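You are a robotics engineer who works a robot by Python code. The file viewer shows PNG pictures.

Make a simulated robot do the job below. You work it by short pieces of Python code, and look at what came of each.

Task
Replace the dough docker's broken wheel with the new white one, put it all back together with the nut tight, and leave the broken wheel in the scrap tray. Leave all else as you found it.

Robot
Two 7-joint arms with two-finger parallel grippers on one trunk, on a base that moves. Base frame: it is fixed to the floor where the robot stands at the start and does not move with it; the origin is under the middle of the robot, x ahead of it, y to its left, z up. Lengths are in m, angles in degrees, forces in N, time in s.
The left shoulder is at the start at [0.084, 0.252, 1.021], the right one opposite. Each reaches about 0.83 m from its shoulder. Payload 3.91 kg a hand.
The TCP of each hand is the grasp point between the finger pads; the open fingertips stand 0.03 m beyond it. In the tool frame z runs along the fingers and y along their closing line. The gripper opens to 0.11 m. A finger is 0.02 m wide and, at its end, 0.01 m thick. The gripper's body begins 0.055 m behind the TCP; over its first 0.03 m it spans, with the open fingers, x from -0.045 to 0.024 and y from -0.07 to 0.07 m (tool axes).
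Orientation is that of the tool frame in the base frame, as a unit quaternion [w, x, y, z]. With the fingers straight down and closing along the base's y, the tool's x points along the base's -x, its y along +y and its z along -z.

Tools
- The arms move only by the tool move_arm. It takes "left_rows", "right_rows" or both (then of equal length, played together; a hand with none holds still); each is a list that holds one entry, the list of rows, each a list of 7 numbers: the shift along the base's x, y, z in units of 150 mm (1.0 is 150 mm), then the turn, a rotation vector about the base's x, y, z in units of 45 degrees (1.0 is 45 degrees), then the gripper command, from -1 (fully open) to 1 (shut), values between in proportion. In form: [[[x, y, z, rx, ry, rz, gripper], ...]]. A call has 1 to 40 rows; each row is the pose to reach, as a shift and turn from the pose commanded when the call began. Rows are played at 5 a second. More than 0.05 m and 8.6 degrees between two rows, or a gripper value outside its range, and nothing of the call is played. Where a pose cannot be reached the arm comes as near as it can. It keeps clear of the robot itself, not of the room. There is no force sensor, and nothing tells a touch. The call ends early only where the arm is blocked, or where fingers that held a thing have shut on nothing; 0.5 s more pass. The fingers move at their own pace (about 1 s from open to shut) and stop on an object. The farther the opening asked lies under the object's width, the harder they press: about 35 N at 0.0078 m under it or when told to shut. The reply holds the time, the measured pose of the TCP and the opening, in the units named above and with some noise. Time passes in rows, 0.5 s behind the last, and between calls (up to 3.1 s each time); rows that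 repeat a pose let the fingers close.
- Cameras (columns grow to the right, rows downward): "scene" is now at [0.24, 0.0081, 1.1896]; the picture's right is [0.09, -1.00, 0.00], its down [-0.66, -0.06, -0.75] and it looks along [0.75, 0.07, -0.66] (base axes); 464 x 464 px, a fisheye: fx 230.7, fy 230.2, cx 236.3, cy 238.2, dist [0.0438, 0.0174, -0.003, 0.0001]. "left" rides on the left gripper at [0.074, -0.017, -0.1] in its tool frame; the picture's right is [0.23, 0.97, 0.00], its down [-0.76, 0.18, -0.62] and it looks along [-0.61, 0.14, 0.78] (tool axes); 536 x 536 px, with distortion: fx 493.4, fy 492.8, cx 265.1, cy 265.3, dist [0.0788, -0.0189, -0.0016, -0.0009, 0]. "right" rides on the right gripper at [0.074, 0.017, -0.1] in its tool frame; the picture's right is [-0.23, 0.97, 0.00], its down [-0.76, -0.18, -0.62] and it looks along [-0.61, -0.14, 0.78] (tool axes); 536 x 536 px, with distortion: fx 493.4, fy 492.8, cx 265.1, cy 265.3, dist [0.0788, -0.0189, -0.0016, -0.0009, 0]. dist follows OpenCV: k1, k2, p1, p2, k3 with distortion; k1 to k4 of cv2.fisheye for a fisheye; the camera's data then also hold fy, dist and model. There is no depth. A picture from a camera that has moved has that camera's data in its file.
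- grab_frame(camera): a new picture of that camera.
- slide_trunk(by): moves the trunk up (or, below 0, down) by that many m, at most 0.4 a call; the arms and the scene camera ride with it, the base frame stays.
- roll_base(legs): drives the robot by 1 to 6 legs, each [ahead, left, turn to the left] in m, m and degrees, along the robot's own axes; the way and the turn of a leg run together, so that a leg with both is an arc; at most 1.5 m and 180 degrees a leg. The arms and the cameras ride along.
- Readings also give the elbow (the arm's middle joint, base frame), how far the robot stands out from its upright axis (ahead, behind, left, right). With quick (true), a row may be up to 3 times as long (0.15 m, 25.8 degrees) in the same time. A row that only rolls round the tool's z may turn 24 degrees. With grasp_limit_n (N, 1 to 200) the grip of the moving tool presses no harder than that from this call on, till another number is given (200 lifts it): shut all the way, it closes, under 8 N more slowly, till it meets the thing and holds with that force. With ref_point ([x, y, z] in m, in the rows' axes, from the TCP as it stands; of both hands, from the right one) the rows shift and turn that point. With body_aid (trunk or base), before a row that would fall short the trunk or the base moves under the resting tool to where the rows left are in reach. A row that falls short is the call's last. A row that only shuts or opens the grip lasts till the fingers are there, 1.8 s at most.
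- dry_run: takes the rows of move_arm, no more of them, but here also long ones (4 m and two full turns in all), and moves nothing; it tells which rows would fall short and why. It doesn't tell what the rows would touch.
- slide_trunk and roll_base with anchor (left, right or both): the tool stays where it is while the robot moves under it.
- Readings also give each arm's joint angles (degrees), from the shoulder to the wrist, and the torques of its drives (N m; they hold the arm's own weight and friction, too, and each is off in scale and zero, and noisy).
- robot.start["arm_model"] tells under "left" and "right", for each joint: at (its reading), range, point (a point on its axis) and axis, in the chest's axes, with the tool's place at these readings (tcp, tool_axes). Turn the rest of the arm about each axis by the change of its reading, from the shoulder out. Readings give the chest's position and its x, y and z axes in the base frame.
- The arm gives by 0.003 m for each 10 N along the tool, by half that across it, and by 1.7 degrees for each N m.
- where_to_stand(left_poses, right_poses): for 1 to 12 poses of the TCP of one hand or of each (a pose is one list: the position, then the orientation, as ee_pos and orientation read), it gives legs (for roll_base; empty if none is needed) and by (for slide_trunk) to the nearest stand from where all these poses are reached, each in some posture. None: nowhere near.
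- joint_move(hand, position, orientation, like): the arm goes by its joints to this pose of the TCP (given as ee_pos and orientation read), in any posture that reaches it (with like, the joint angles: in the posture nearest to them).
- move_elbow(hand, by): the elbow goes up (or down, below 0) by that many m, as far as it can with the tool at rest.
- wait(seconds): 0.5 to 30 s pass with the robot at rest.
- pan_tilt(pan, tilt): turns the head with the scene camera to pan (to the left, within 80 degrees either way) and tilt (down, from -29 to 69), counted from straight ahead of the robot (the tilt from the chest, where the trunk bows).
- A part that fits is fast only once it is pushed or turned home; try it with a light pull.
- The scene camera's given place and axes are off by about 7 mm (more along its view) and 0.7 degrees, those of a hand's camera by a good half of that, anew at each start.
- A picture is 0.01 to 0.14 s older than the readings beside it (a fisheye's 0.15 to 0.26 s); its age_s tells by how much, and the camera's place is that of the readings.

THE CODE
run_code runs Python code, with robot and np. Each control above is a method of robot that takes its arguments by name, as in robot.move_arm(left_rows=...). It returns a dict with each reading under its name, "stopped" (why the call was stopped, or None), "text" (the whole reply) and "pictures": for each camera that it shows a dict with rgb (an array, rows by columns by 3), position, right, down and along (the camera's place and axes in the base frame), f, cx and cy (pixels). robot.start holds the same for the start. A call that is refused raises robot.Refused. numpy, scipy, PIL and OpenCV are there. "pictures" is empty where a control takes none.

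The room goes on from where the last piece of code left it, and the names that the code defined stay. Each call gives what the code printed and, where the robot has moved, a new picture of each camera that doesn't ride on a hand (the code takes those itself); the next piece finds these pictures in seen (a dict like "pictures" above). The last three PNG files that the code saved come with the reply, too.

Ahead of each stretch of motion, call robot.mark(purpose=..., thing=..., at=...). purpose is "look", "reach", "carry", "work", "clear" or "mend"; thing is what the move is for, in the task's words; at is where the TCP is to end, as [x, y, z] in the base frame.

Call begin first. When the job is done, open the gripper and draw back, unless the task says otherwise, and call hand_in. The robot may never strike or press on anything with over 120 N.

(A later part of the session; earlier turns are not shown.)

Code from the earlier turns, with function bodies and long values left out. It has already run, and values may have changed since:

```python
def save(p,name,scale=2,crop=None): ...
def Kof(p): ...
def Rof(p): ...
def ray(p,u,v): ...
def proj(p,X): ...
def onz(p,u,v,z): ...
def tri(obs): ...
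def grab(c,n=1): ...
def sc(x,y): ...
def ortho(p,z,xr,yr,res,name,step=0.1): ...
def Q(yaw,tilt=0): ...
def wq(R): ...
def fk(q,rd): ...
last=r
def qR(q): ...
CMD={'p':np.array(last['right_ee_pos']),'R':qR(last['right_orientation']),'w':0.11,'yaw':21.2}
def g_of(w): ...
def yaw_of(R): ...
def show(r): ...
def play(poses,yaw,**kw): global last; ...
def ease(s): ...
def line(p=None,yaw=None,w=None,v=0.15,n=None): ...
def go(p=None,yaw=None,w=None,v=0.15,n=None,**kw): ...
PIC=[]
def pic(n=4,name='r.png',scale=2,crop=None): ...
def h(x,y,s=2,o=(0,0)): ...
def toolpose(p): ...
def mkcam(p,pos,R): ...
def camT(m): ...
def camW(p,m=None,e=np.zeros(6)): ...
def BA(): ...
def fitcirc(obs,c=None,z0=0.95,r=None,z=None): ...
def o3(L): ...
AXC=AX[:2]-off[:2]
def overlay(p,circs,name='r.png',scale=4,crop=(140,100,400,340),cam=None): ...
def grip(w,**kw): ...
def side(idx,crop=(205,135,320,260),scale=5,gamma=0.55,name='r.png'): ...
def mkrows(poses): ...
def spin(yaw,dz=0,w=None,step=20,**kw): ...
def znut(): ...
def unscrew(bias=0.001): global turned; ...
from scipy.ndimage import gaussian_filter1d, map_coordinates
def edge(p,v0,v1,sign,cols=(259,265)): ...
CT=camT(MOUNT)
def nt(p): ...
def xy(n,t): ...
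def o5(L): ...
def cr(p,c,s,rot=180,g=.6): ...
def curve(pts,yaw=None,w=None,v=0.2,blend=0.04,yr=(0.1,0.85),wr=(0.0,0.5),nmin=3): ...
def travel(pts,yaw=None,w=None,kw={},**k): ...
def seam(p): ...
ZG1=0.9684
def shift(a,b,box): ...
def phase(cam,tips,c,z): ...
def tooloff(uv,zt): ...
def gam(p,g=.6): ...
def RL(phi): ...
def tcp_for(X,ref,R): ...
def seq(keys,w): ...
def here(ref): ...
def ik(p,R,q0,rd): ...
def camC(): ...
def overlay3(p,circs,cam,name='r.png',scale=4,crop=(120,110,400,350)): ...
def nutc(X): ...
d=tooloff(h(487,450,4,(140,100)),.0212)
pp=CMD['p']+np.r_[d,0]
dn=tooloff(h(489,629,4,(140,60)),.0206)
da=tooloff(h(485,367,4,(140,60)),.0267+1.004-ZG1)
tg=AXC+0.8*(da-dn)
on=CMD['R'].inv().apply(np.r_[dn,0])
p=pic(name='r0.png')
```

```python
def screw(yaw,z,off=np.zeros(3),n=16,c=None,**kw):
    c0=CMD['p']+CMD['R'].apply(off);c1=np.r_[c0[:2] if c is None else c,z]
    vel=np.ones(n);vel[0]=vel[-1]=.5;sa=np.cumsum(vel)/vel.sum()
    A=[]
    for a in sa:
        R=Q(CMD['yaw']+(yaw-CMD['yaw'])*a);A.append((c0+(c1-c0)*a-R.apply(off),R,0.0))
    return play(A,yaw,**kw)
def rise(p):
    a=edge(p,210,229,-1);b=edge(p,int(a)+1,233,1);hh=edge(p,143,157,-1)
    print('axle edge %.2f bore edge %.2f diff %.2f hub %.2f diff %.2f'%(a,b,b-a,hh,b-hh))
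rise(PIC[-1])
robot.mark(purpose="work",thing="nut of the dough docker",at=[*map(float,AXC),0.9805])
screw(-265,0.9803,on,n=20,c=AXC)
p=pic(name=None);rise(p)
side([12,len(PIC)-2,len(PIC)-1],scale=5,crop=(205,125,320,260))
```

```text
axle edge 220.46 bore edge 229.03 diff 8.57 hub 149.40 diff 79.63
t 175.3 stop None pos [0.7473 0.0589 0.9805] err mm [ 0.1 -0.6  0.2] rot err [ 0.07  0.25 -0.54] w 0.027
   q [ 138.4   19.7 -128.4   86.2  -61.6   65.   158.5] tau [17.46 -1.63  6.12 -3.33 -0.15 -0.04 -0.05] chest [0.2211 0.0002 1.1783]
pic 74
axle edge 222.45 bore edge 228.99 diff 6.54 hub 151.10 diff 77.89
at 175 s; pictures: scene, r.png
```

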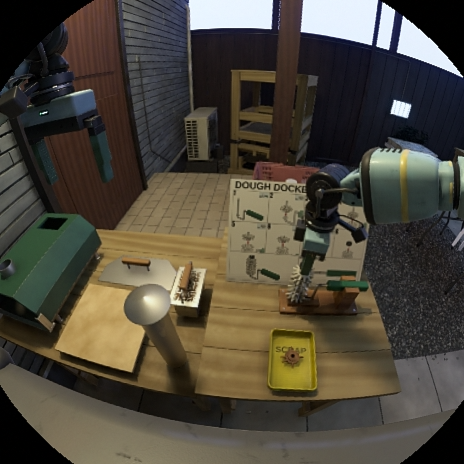

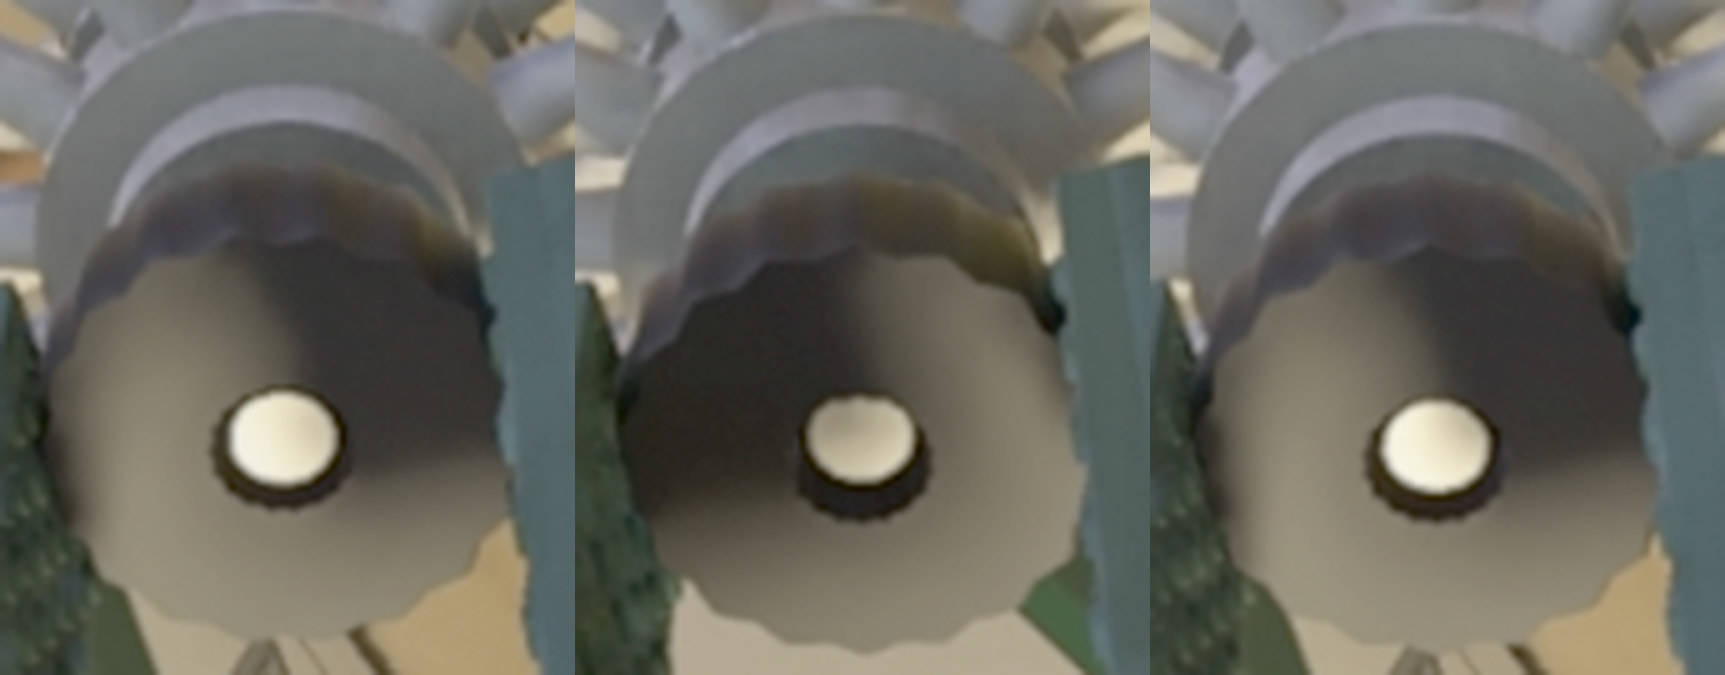

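```python
turned=1110.
for i in range(3):
    robot.mark(purpose="work",thing="nut of the dough docker",at=[*map(float,AXC),znut()-.0015])
    grip(0.042)
    r=go([*AXC,znut()],65,0.042,n=16);assert not r['stopped']
    r=grip(0.0,grasp_limit_n=35);assert .025<r['right_gripper_width']<.031
    pic(name=None)
    turned-=330
    r=screw(-265,znut()-.0003,n=17);assert not r['stopped']
    p=pic(name=None);rise(p)
side([5,6,len(PIC)-1],scale=5,crop=(205,125,320,260))
side([len(PIC)-5,len(PIC)-3,len(PIC)-2],scale=5,crop=(205,125,320,260),name='r1.png')
```

```text
t 175.9 stop None pos [0.7473 0.0598 0.9804] err mm [0.1 0.3 0.1] rot err [-0.09  0.24 -0.22] w 0.0421
   q [ 138.2   19.8 -128.4   86.3  -61.7   65.   158.3] tau [19.43 -0.57  7.13 -2.89 -0.05  0.05 -0.17] chest [0.2214 0.0004 1.1783]
t 179.6 stop None pos [0.7473 0.0607 0.982 ] err mm [0.1 0.6 0.1] rot err [ 0.06 -0.1   0.09] w 0.0421
   q [ 121.1   27.1 -101.4   86.5  -82.6   82.5 -165.7] tau [19.54 -1.37  8.4  -1.1   0.1   0.18 -0.15] chest [0.2207 0.0008 1.1798]
t 180.1 stop None pos [0.7474 0.0605 0.9821] err mm [0.2 0.4 0.2] rot err [ 0.06 -0.1   0.09] w 0.0287
   q [ 121.1   27.1 -101.4   86.4  -82.6   82.5 -165.7] tau [19.43 -0.93  8.87 -0.62  0.01  0.04 -0.14] chest [0.2208 0.0007 1.1798]
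pic 75
t 184.1 stop None pos [0.7477 0.0606 0.9815] err mm [0.5 0.5 1.1] rot err [-0.08 -0.08 -0.3 ] w 0.0284
   q [ 137.7   20.1 -127.2   86.5  -63.3   65.7  159.4] tau [19.42 -1.12  6.63 -3.33 -0.03  0.21 -0.11] chest [ 0.2205 -0.0005  1.1771]
pic 76
axle edge 220.38 bore edge 224.88 diff 4.51 hub 148.23 diff 76.65
t 184.7 stop None pos [0.7478 0.0604 0.9815] err mm [0.6 0.3 1.1] rot err [-0.08 -0.08 -0.3 ] w 0.0426
   q [ 137.7   20.2 -127.2   86.5  -63.3   65.7  159.4] tau [18.88 -0.56  7.06 -3.03 -0.04  0.03 -0.23] chest [ 0.2205 -0.0005  1.1771]
t 188.5 stop None pos [0.7476 0.0603 0.982 ] err mm [0.4 0.2 1.3] rot err [ 0.1   0.06 -0.32] w 0.0426
   q [ 121.1   27.1 -101.5   86.5  -82.4   82.5 -165.5] tau [19.36 -1.41  8.75 -0.99  0.    0.05 -0.23] chest [0.2222 0.0003 1.1779]
t 189.2 stop None pos [0.7469 0.0605 0.9813] err mm [-0.3  0.4  0.6] rot err [ 0.1   0.06 -0.  ] w 0.0285
   q [ 121.1   27.1 -101.5   86.5  -82.4   82.5 -165.7] tau [19.19 -1.05  8.63 -1.01  0.    0.1  -0.2 ] chest [0.2222 0.0003 1.1779]
pic 77
t 193.0 stop None pos [0.7467 0.0609 0.9803] err mm [-0.5  0.8  1. ] rot err [-0.17  0.15 -0.3 ] w 0.0285
   q [ 136.6   20.4 -126.4   86.   -63.8   66.3  159.3] tau [17.89 -1.74  6.22 -2.75  0.16 -0.04 -0.13] chest [ 0.2212 -0.0005  1.178 ]
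pic 78
axle edge 221.57 bore edge 224.49 diff 2.91 hub 149.29 diff 75.20
t 193.5 stop None pos [0.7472 0.0606 0.9777] err mm [ 0.   0.5 -1.6] rot err [-0.25  0.23 -0.38] w 0.0414
   q [ 136.6   20.3 -126.4   86.1  -63.8   66.1  159.5] tau [18.77 -1.06  7.41 -3.22 -0.04  0.12 -0.25] chest [ 0.2214 -0.0003  1.1779]
t 197.2 stop None pos [0.7463 0.0619 0.9798] err mm [-0.9  1.8  0.2] rot err [0.13 0.22 0.09] w 0.0414
   q [ 121.    27.1 -101.3   86.4  -82.5   82.6 -165.8] tau [19.07 -1.62  8.31 -1.24 -0.06  0.03 -0.14] chest [0.2201 0.     1.1794]
t 197.7 stop None pos [0.7487 0.0595 0.9778] err mm [ 1.5 -0.6 -1.8] rot err [0.1  0.06 0.09] w 0.0267
   q [ 121.    27.1 -101.4   86.4  -82.5   82.6 -165.9] tau [19.28 -2.02  8.96 -1.13  0.08 -0.05 -0.17] chest [ 0.2202 -0.0001  1.1794]
pic 79
t 201.6 stop None pos [0.7465 0.0613 0.9782] err mm [-0.7  1.2  0.1] rot err [ 0.15  0.17 -0.38] w 0.0266
   q [ 137.3   20.4 -126.9   86.4  -63.4   65.7  159.2] tau [18.71 -1.29  7.13 -3.23 -0.01  0.22 -0.18] chest [0.2203 0.0001 1.179 ]
pic 80
axle edge 225.25 bore edge 228.47 diff 3.21 hub 152.81 diff 75.65
at 202 s; pictures: scene, r.png, r1.png
```

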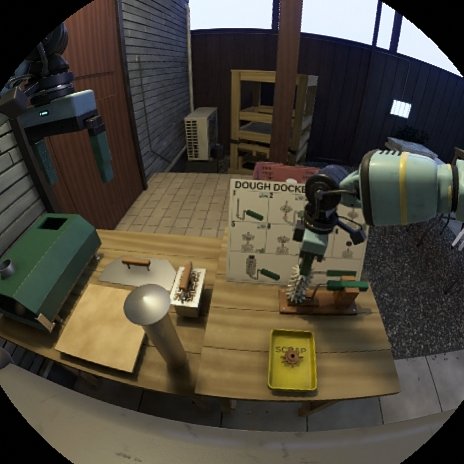

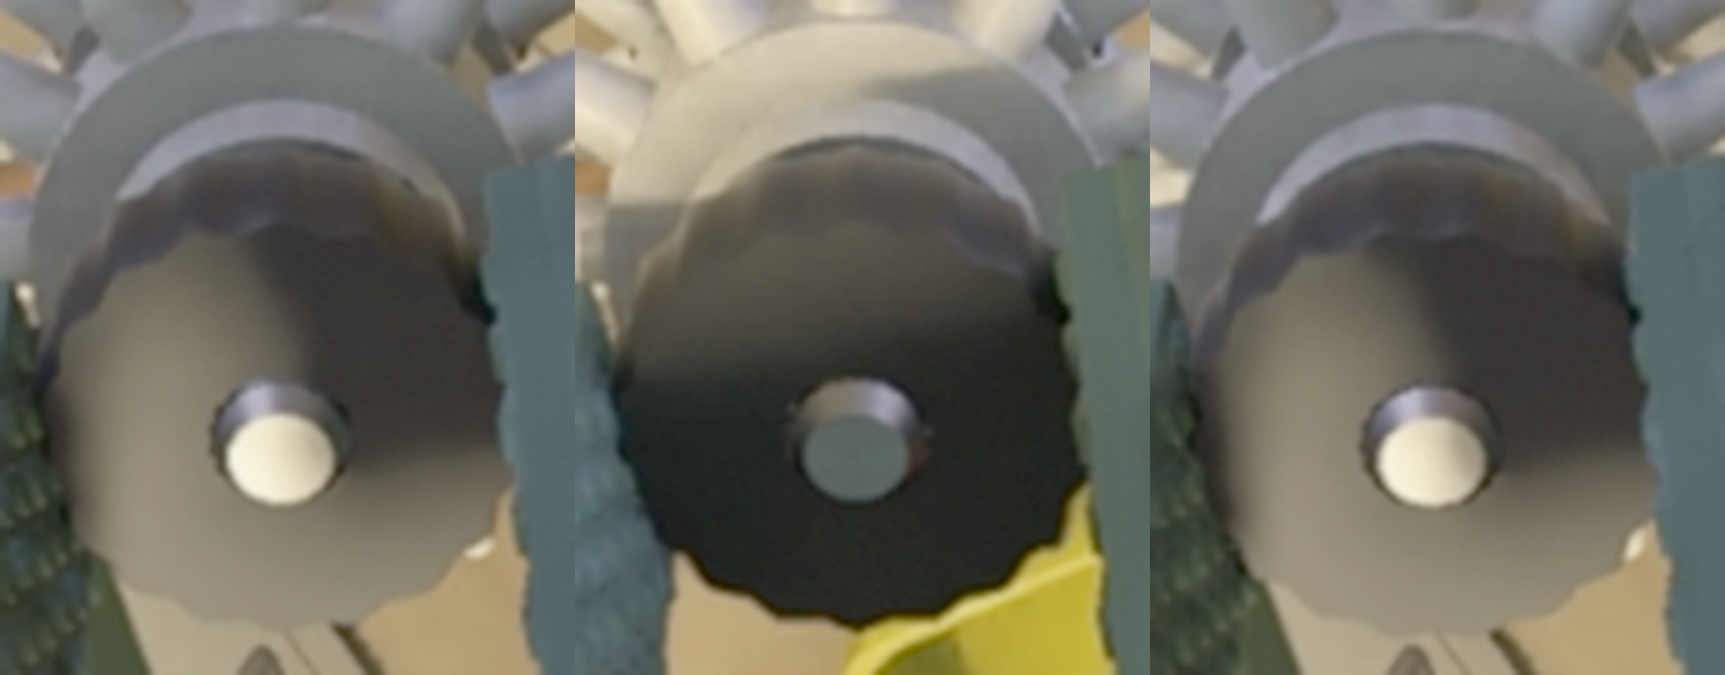

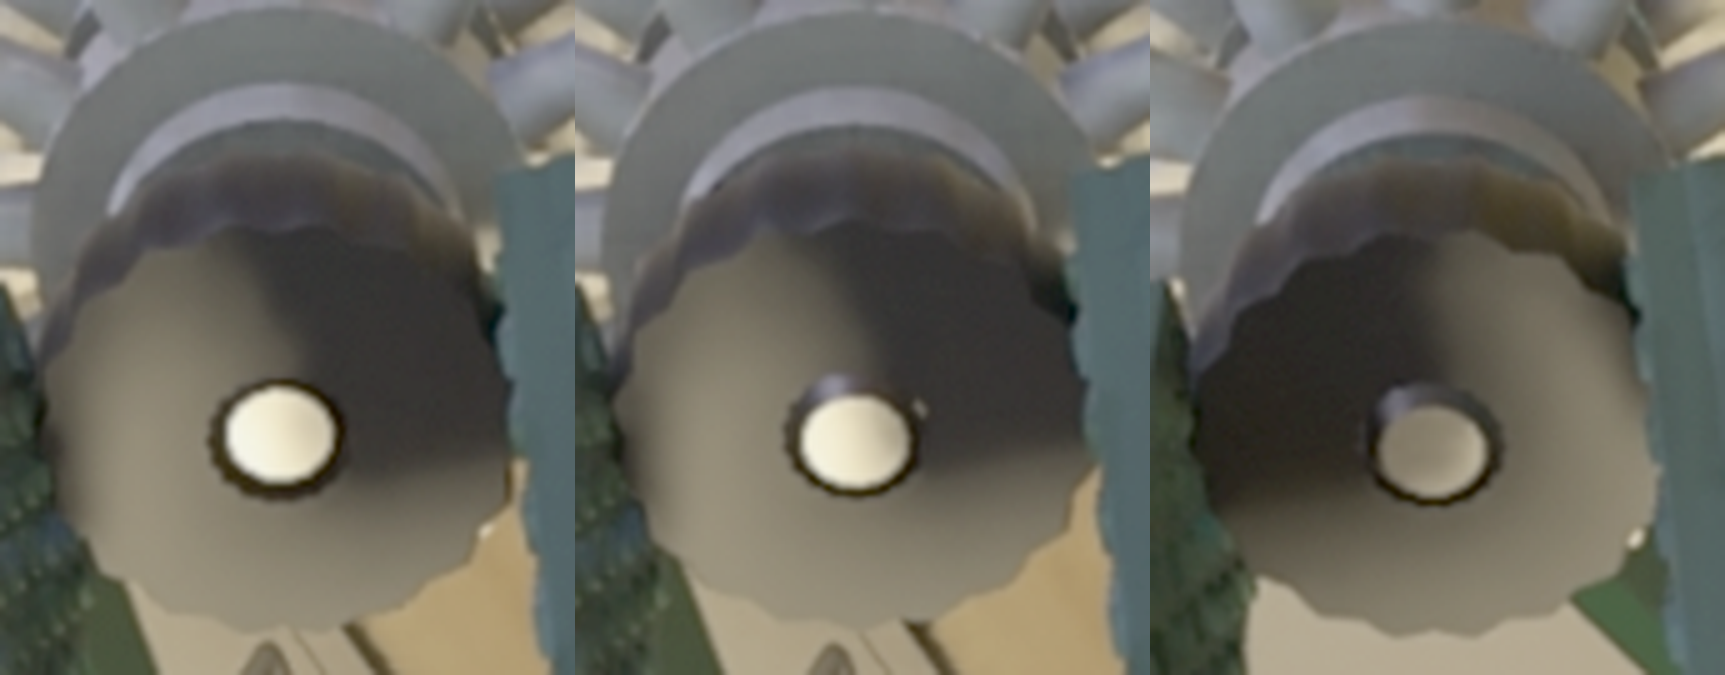

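```python
robot.mark(purpose="work",thing="nut of the dough docker",at=[*map(float,AXC),0.9777])
grip(0.042)
r=go([*AXC,znut()-.0005],20,0.042,n=14);assert not r['stopped']
r=grip(0.0,grasp_limit_n=35);assert .025<r['right_gripper_width']<.031
pic(name=None);i0=len(PIC)-1
r=screw(-85,0.9775,n=8);pic(name=None)
for i in range(6):
    if r['stopped'] or r['right_joint torques'][6]>0.15: break
    r=screw(CMD['yaw']-12,0.9775,n=2);pic(name=None)
side([i0,i0+1,len(PIC)-1],scale=5,crop=(205,125,320,260))
save(PIC[-1],'r0.png',2);print(CMD['yaw'])
```

```text
t 202.1 stop None pos [0.7466 0.0613 0.9783] err mm [-0.6  1.2  0.2] rot err [ 0.15  0.17 -0.38] w 0.0416
   q [ 137.2   20.4 -126.9   86.4  -63.4   65.7  159.3] tau [18.85 -1.16  7.52 -3.18  0.04  0.08 -0.19] chest [0.2203 0.0001 1.179 ]
t 205.3 stop None pos [0.7471 0.0609 0.9774] err mm [-0.1  0.8 -0.5] rot err [0.   0.   0.04] w 0.0416
   q [ 122.6   26.7 -104.1   86.5  -81.1   80.7 -120.8] tau [19.93 -0.68  8.68 -1.04  0.13  0.15 -0.22] chest [0.2202 0.0001 1.1792]
t 206.1 stop None pos [0.7473 0.0607 0.9779] err mm [ 0.1  0.6 -0. ] rot err [0.   0.   0.04] w 0.0285
   q [ 122.7   26.7 -104.    86.5  -81.    80.8 -120.9] tau [19.38 -1.38  8.52 -0.94  0.02  0.   -0.16] chest [0.2203 0.     1.1792]
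pic 81
t 208.1 stop None pos [0.7473 0.0605 0.9775] err mm [0.1 0.4 0. ] rot err [ 0.08 -0.08  0.11] w 0.0285
   q [ 126.    25.8 -109.2   86.5  -77.5   77.5  -16.6] tau [19.66 -1.37  8.37 -2.04  0.08  0.    0.03] chest [0.2203 0.0001 1.1791]
pic 82
t 208.8 stop None pos [0.7473 0.0605 0.9775] err mm [0.1 0.4 0. ] rot err [-0.08  0.09  0.35] w 0.0285
   q [ 127.1   25.4 -110.9   86.4  -76.3   76.3   -5.1] tau [19.53 -1.4   8.19 -1.73  0.17  0.09  0.07] chest [0.2201 0.0001 1.1794]
pic 83
t 209.5 stop None pos [0.7481 0.0603 0.9775] err mm [0.9 0.2 0. ] rot err [-0.07  0.09  0.45] w 0.0269
   q [ 127.4   25.4 -111.4   86.4  -75.9   76.     6.5] tau [19.71 -1.51  8.03 -1.9   0.09  0.02  0.13] chest [0.2202 0.     1.1794]
pic 84
t 210.2 stop None pos [0.7484 0.0606 0.9775] err mm [1.2 0.5 0. ] rot err [-0.06  0.1   1.41] w 0.0269
   q [ 127.7   25.3 -111.8   86.4  -75.6   75.6   17.6] tau [19.6  -1.3   8.07 -2.09  0.51  0.05  0.65] chest [0.2204 0.     1.1794]
pic 85
-121
at 210 s; pictures: scene, r.png, r0.png
```

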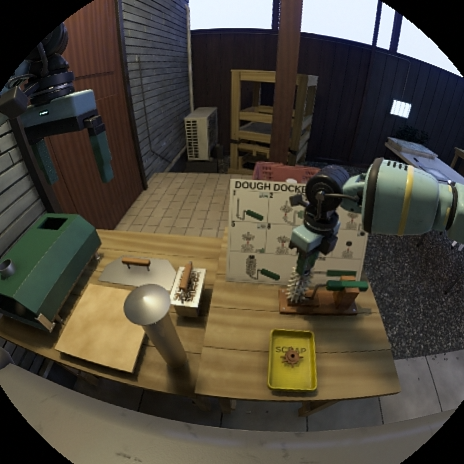

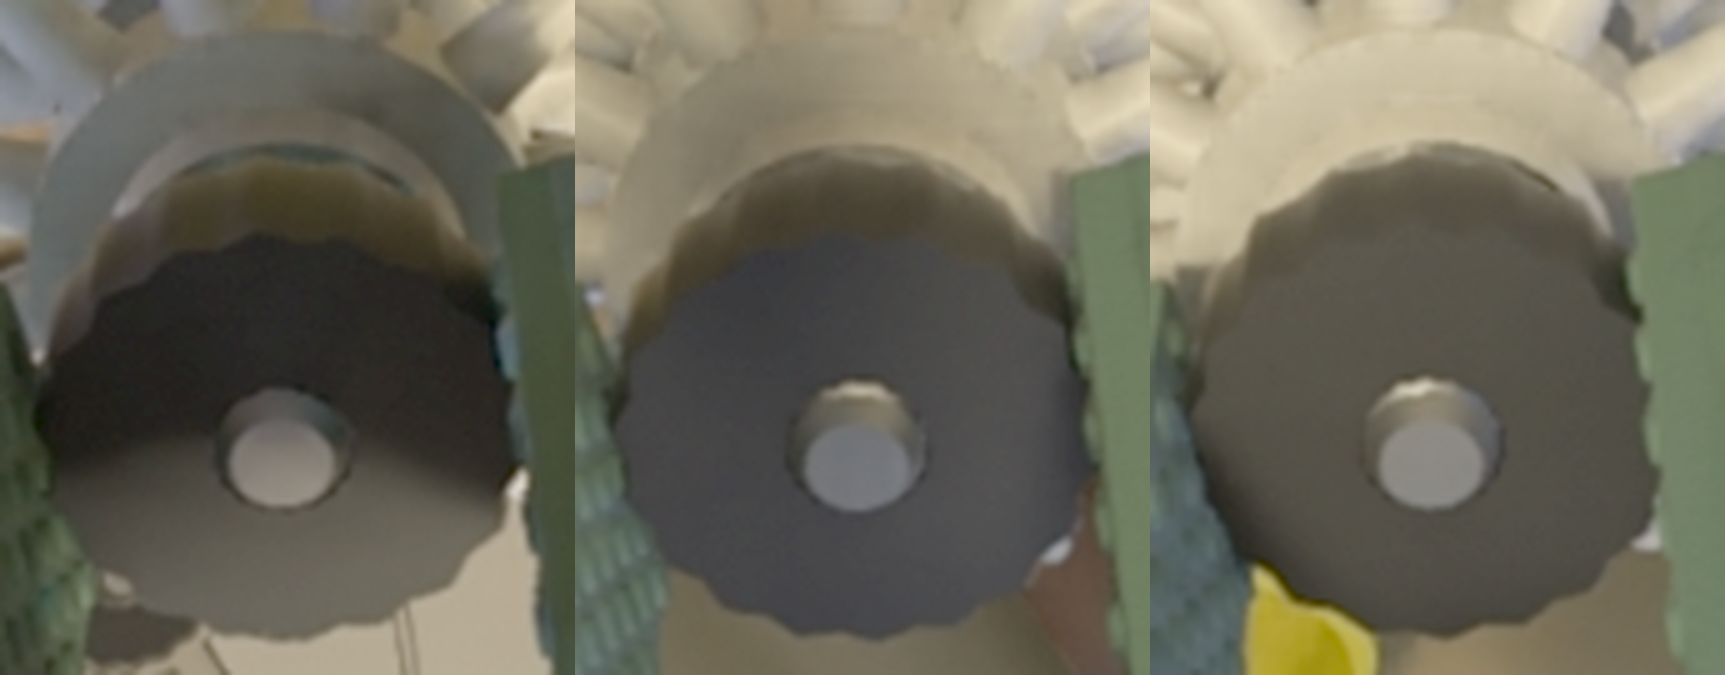

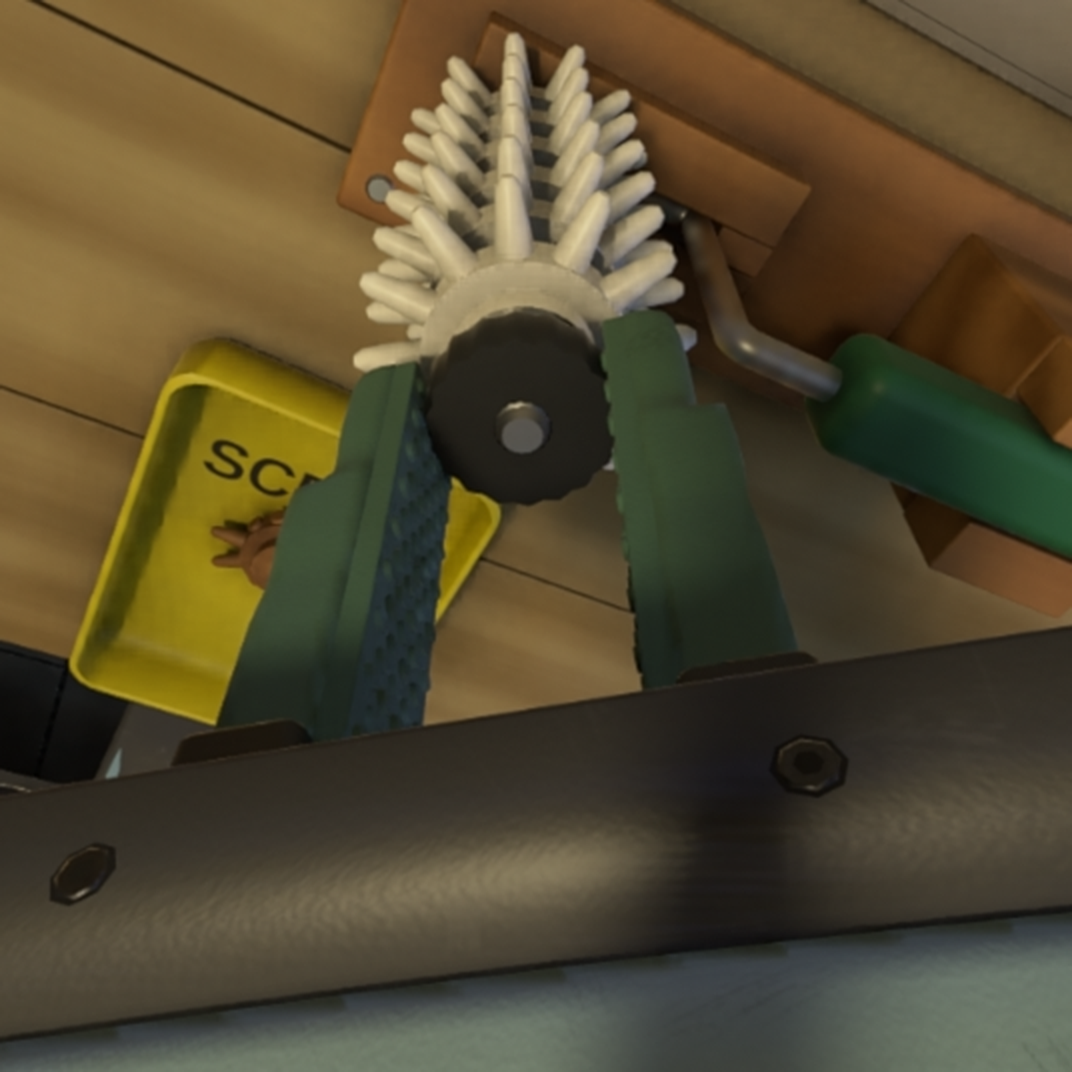

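```python
r=screw(CMD['yaw']-7,0.9775,n=2);pic(name=None)
def knurl(p):
    g=p['rgb'].astype(float).mean(2);A=np.radians(np.arange(140,240,1.));rs=np.linspace(.0122,.0162,81);out=[]
    for a in A:
        uv=proj(CT,np.stack([rs*np.cos(a),rs*np.sin(a),0*rs+.021],1))
        v=np.log(map_coordinates(g,[uv[:,1],uv[:,0]],order=3)+5);d=np.abs(gaussian_filter1d(v,3,order=1));out.append(rs[np.argmax(d)])
    out=np.array(out);out-=np.polyval(np.polyfit(A,out,3),A);out=np.clip(out,-3e-4,3e-4)
    z=np.mean(out*np.exp(18j*A));return np.degrees(np.angle(z))/18,abs(z)*1e3
for i in range(81,len(PIC)):
    k,a=knurl(PIC[i]);y=yaw_of(qR(PIC[i]['rd']['right_orientation']));print(i,'hand %.1f knurl in hand %.1f (%.2f) world %.1f'%(y,k,a,(y-k)%20))
side([len(PIC)-3,len(PIC)-2,len(PIC)-1],scale=5,crop=(205,125,320,260))
```

```text
t 210.9 stop None pos [0.7486 0.0605 0.9775] err mm [1.4 0.4 0. ] rot err [0.21 0.1  0.87] w 0.0281
   q [ 127.9   25.2 -112.1   86.4  -75.3   75.4   25. ] tau [19.44 -1.05  8.14 -1.96  0.32  0.01  0.5 ] chest [0.2203 0.     1.1794]
pic 86
81 hand 20.0 knurl in hand 9.7 (0.08) world 10.3
82 hand -84.9 knurl in hand 9.4 (0.14) world 5.7
83 hand -96.6 knurl in hand 6.1 (0.14) world 17.3
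84 hand -108.6 knurl in hand -4.9 (0.14) world 16.3
85 hand -119.6 knurl in hand -9.5 (0.14) world 9.9
86 hand -127.1 knurl in hand 3.4 (0.13) world 9.5
at 211 s; pictures: scene, r.png
```

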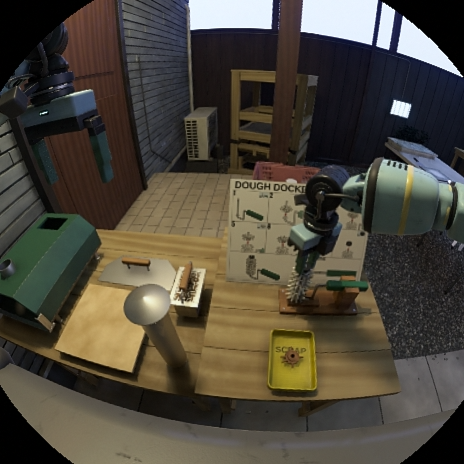

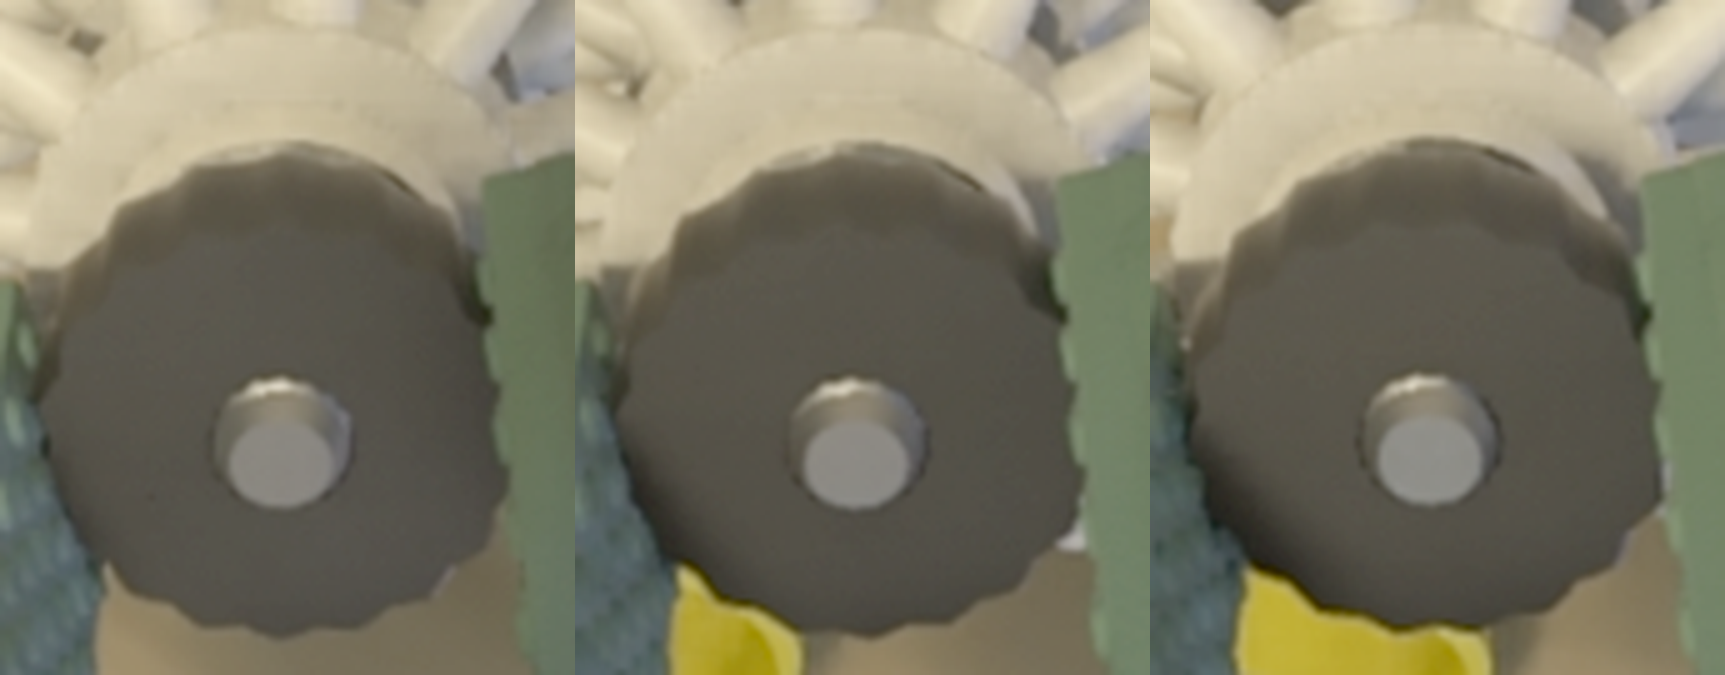

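```python
END=[*map(float,xy(0.60,-0.25)),1.12]
robot.mark(purpose="clear",thing="nut of the dough docker",at=END)
grip(0.075)
travel([[*AXC,1.05],END],-40,0.11,blend=0.035,v=0.13,yr=(.25,1.0),wr=(.4,1))
p=pic(name='r.png')
s=grab('scene',6);save(gam(s,.75),'s.png',6,(220,240,410,410))
```

```text
t 212.0 stop None pos [0.7468 0.0605 0.9786] err mm [-0.4  0.4  1.1] rot err [ 0.16  0.2  -0.05] w 0.0755
   q [ 127.9   25.2 -112.2   86.3  -75.2   75.4   25.8] tau [19.95 -1.76  8.14 -1.93 -0.04  0.03 -0.12] chest [0.2202 0.     1.1794]
t 215.5 stop None pos [ 0.6482 -0.0178  1.121 ] err mm [-1.5  0.6  1. ] rot err [0.08 0.22 0.23] w 0.11
   q [139.9  41.5 -97.6 112.1 -67.6  92.  -49.3] tau [14.96 -3.11  8.27 -2.72  0.1   0.16 -0.16] chest [0.2224 0.0001 1.1786]
pic 87
at 215 s; pictures: scene, r.png, s.png
```

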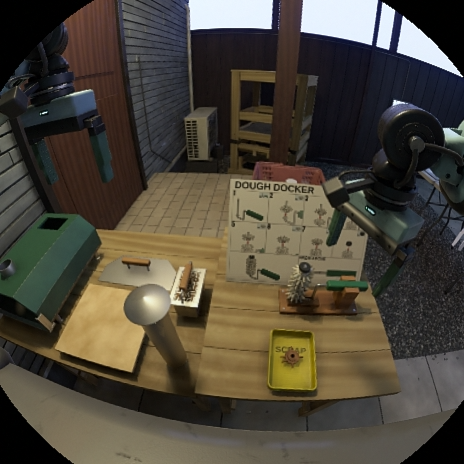

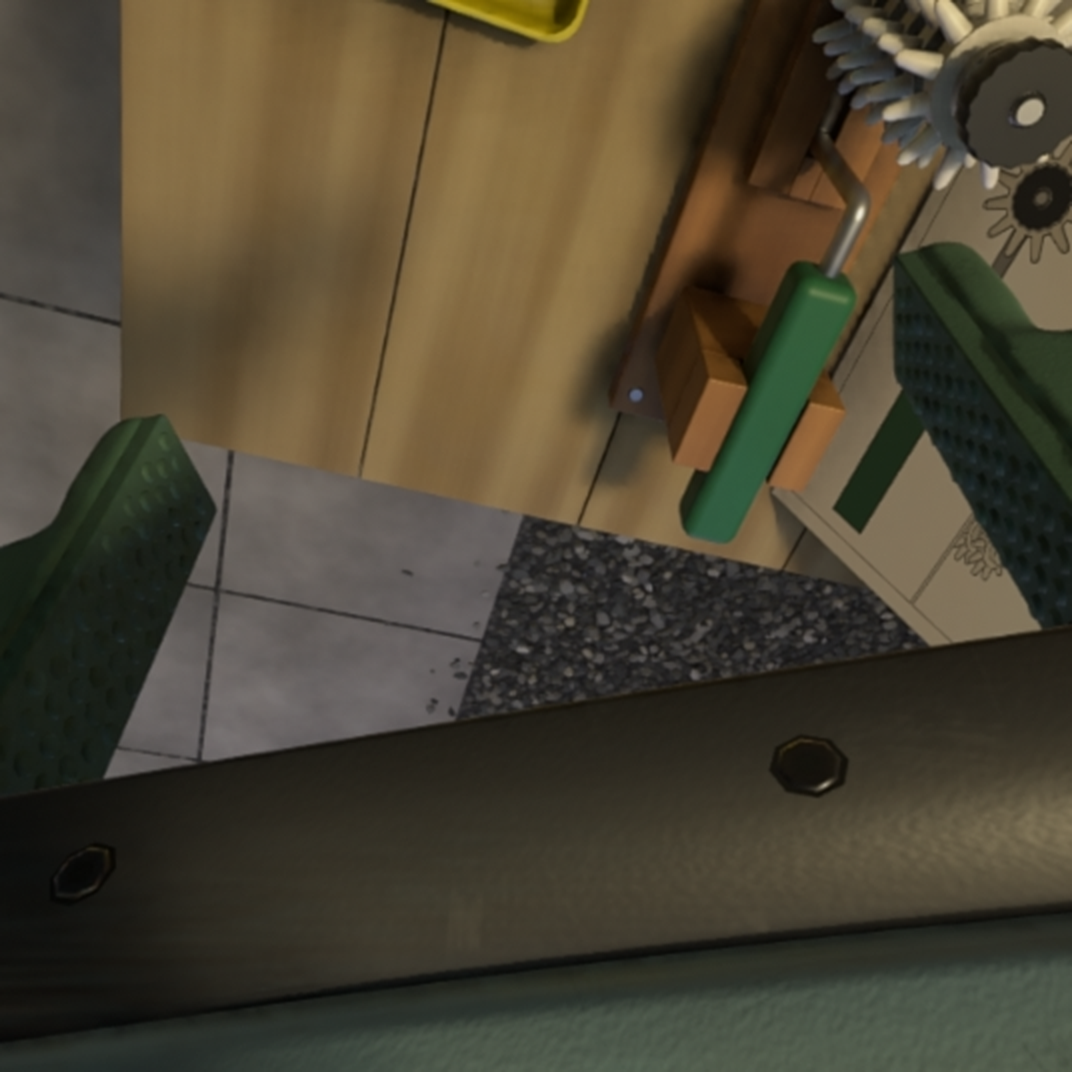

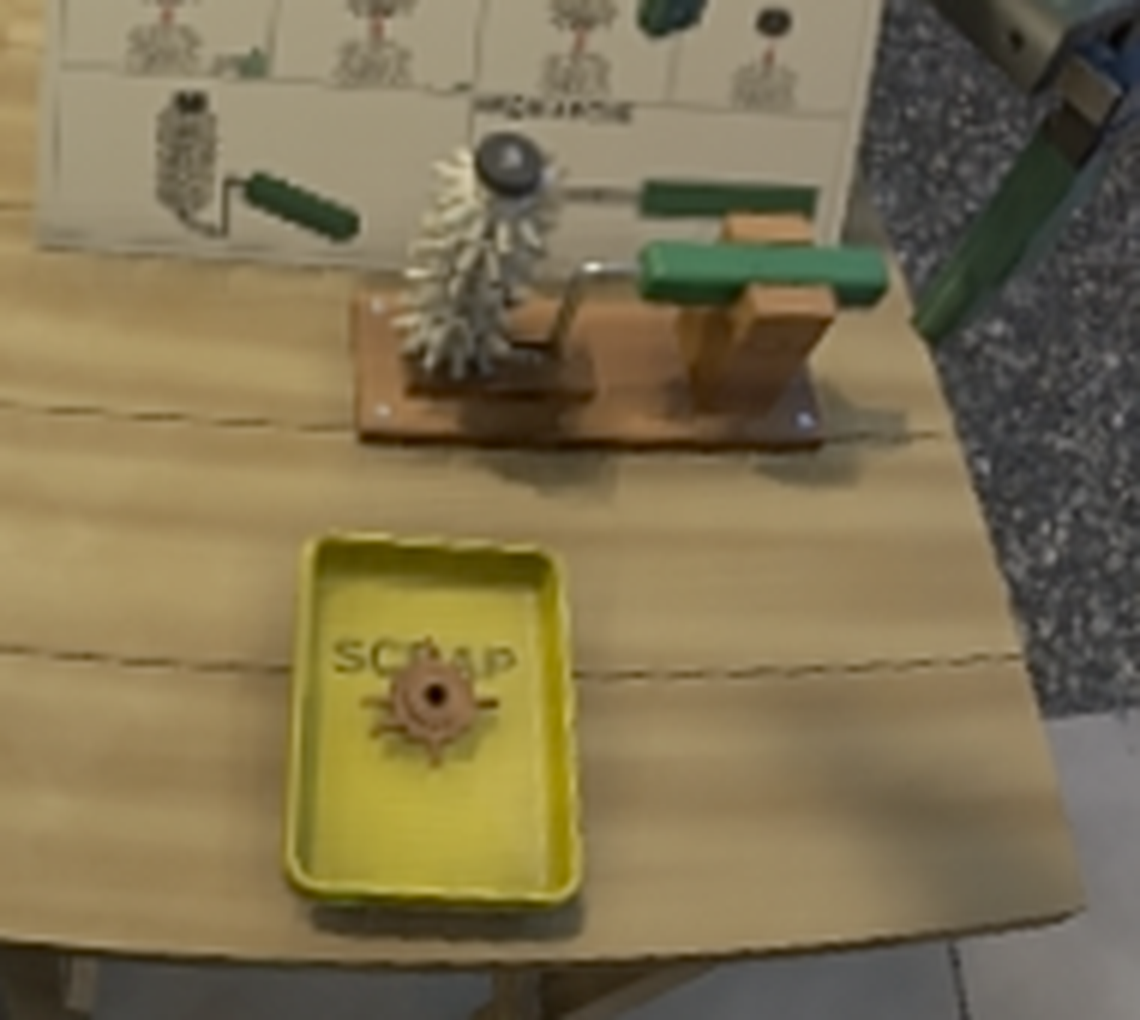

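Request:
hand_in()

```text
Handed in.
```

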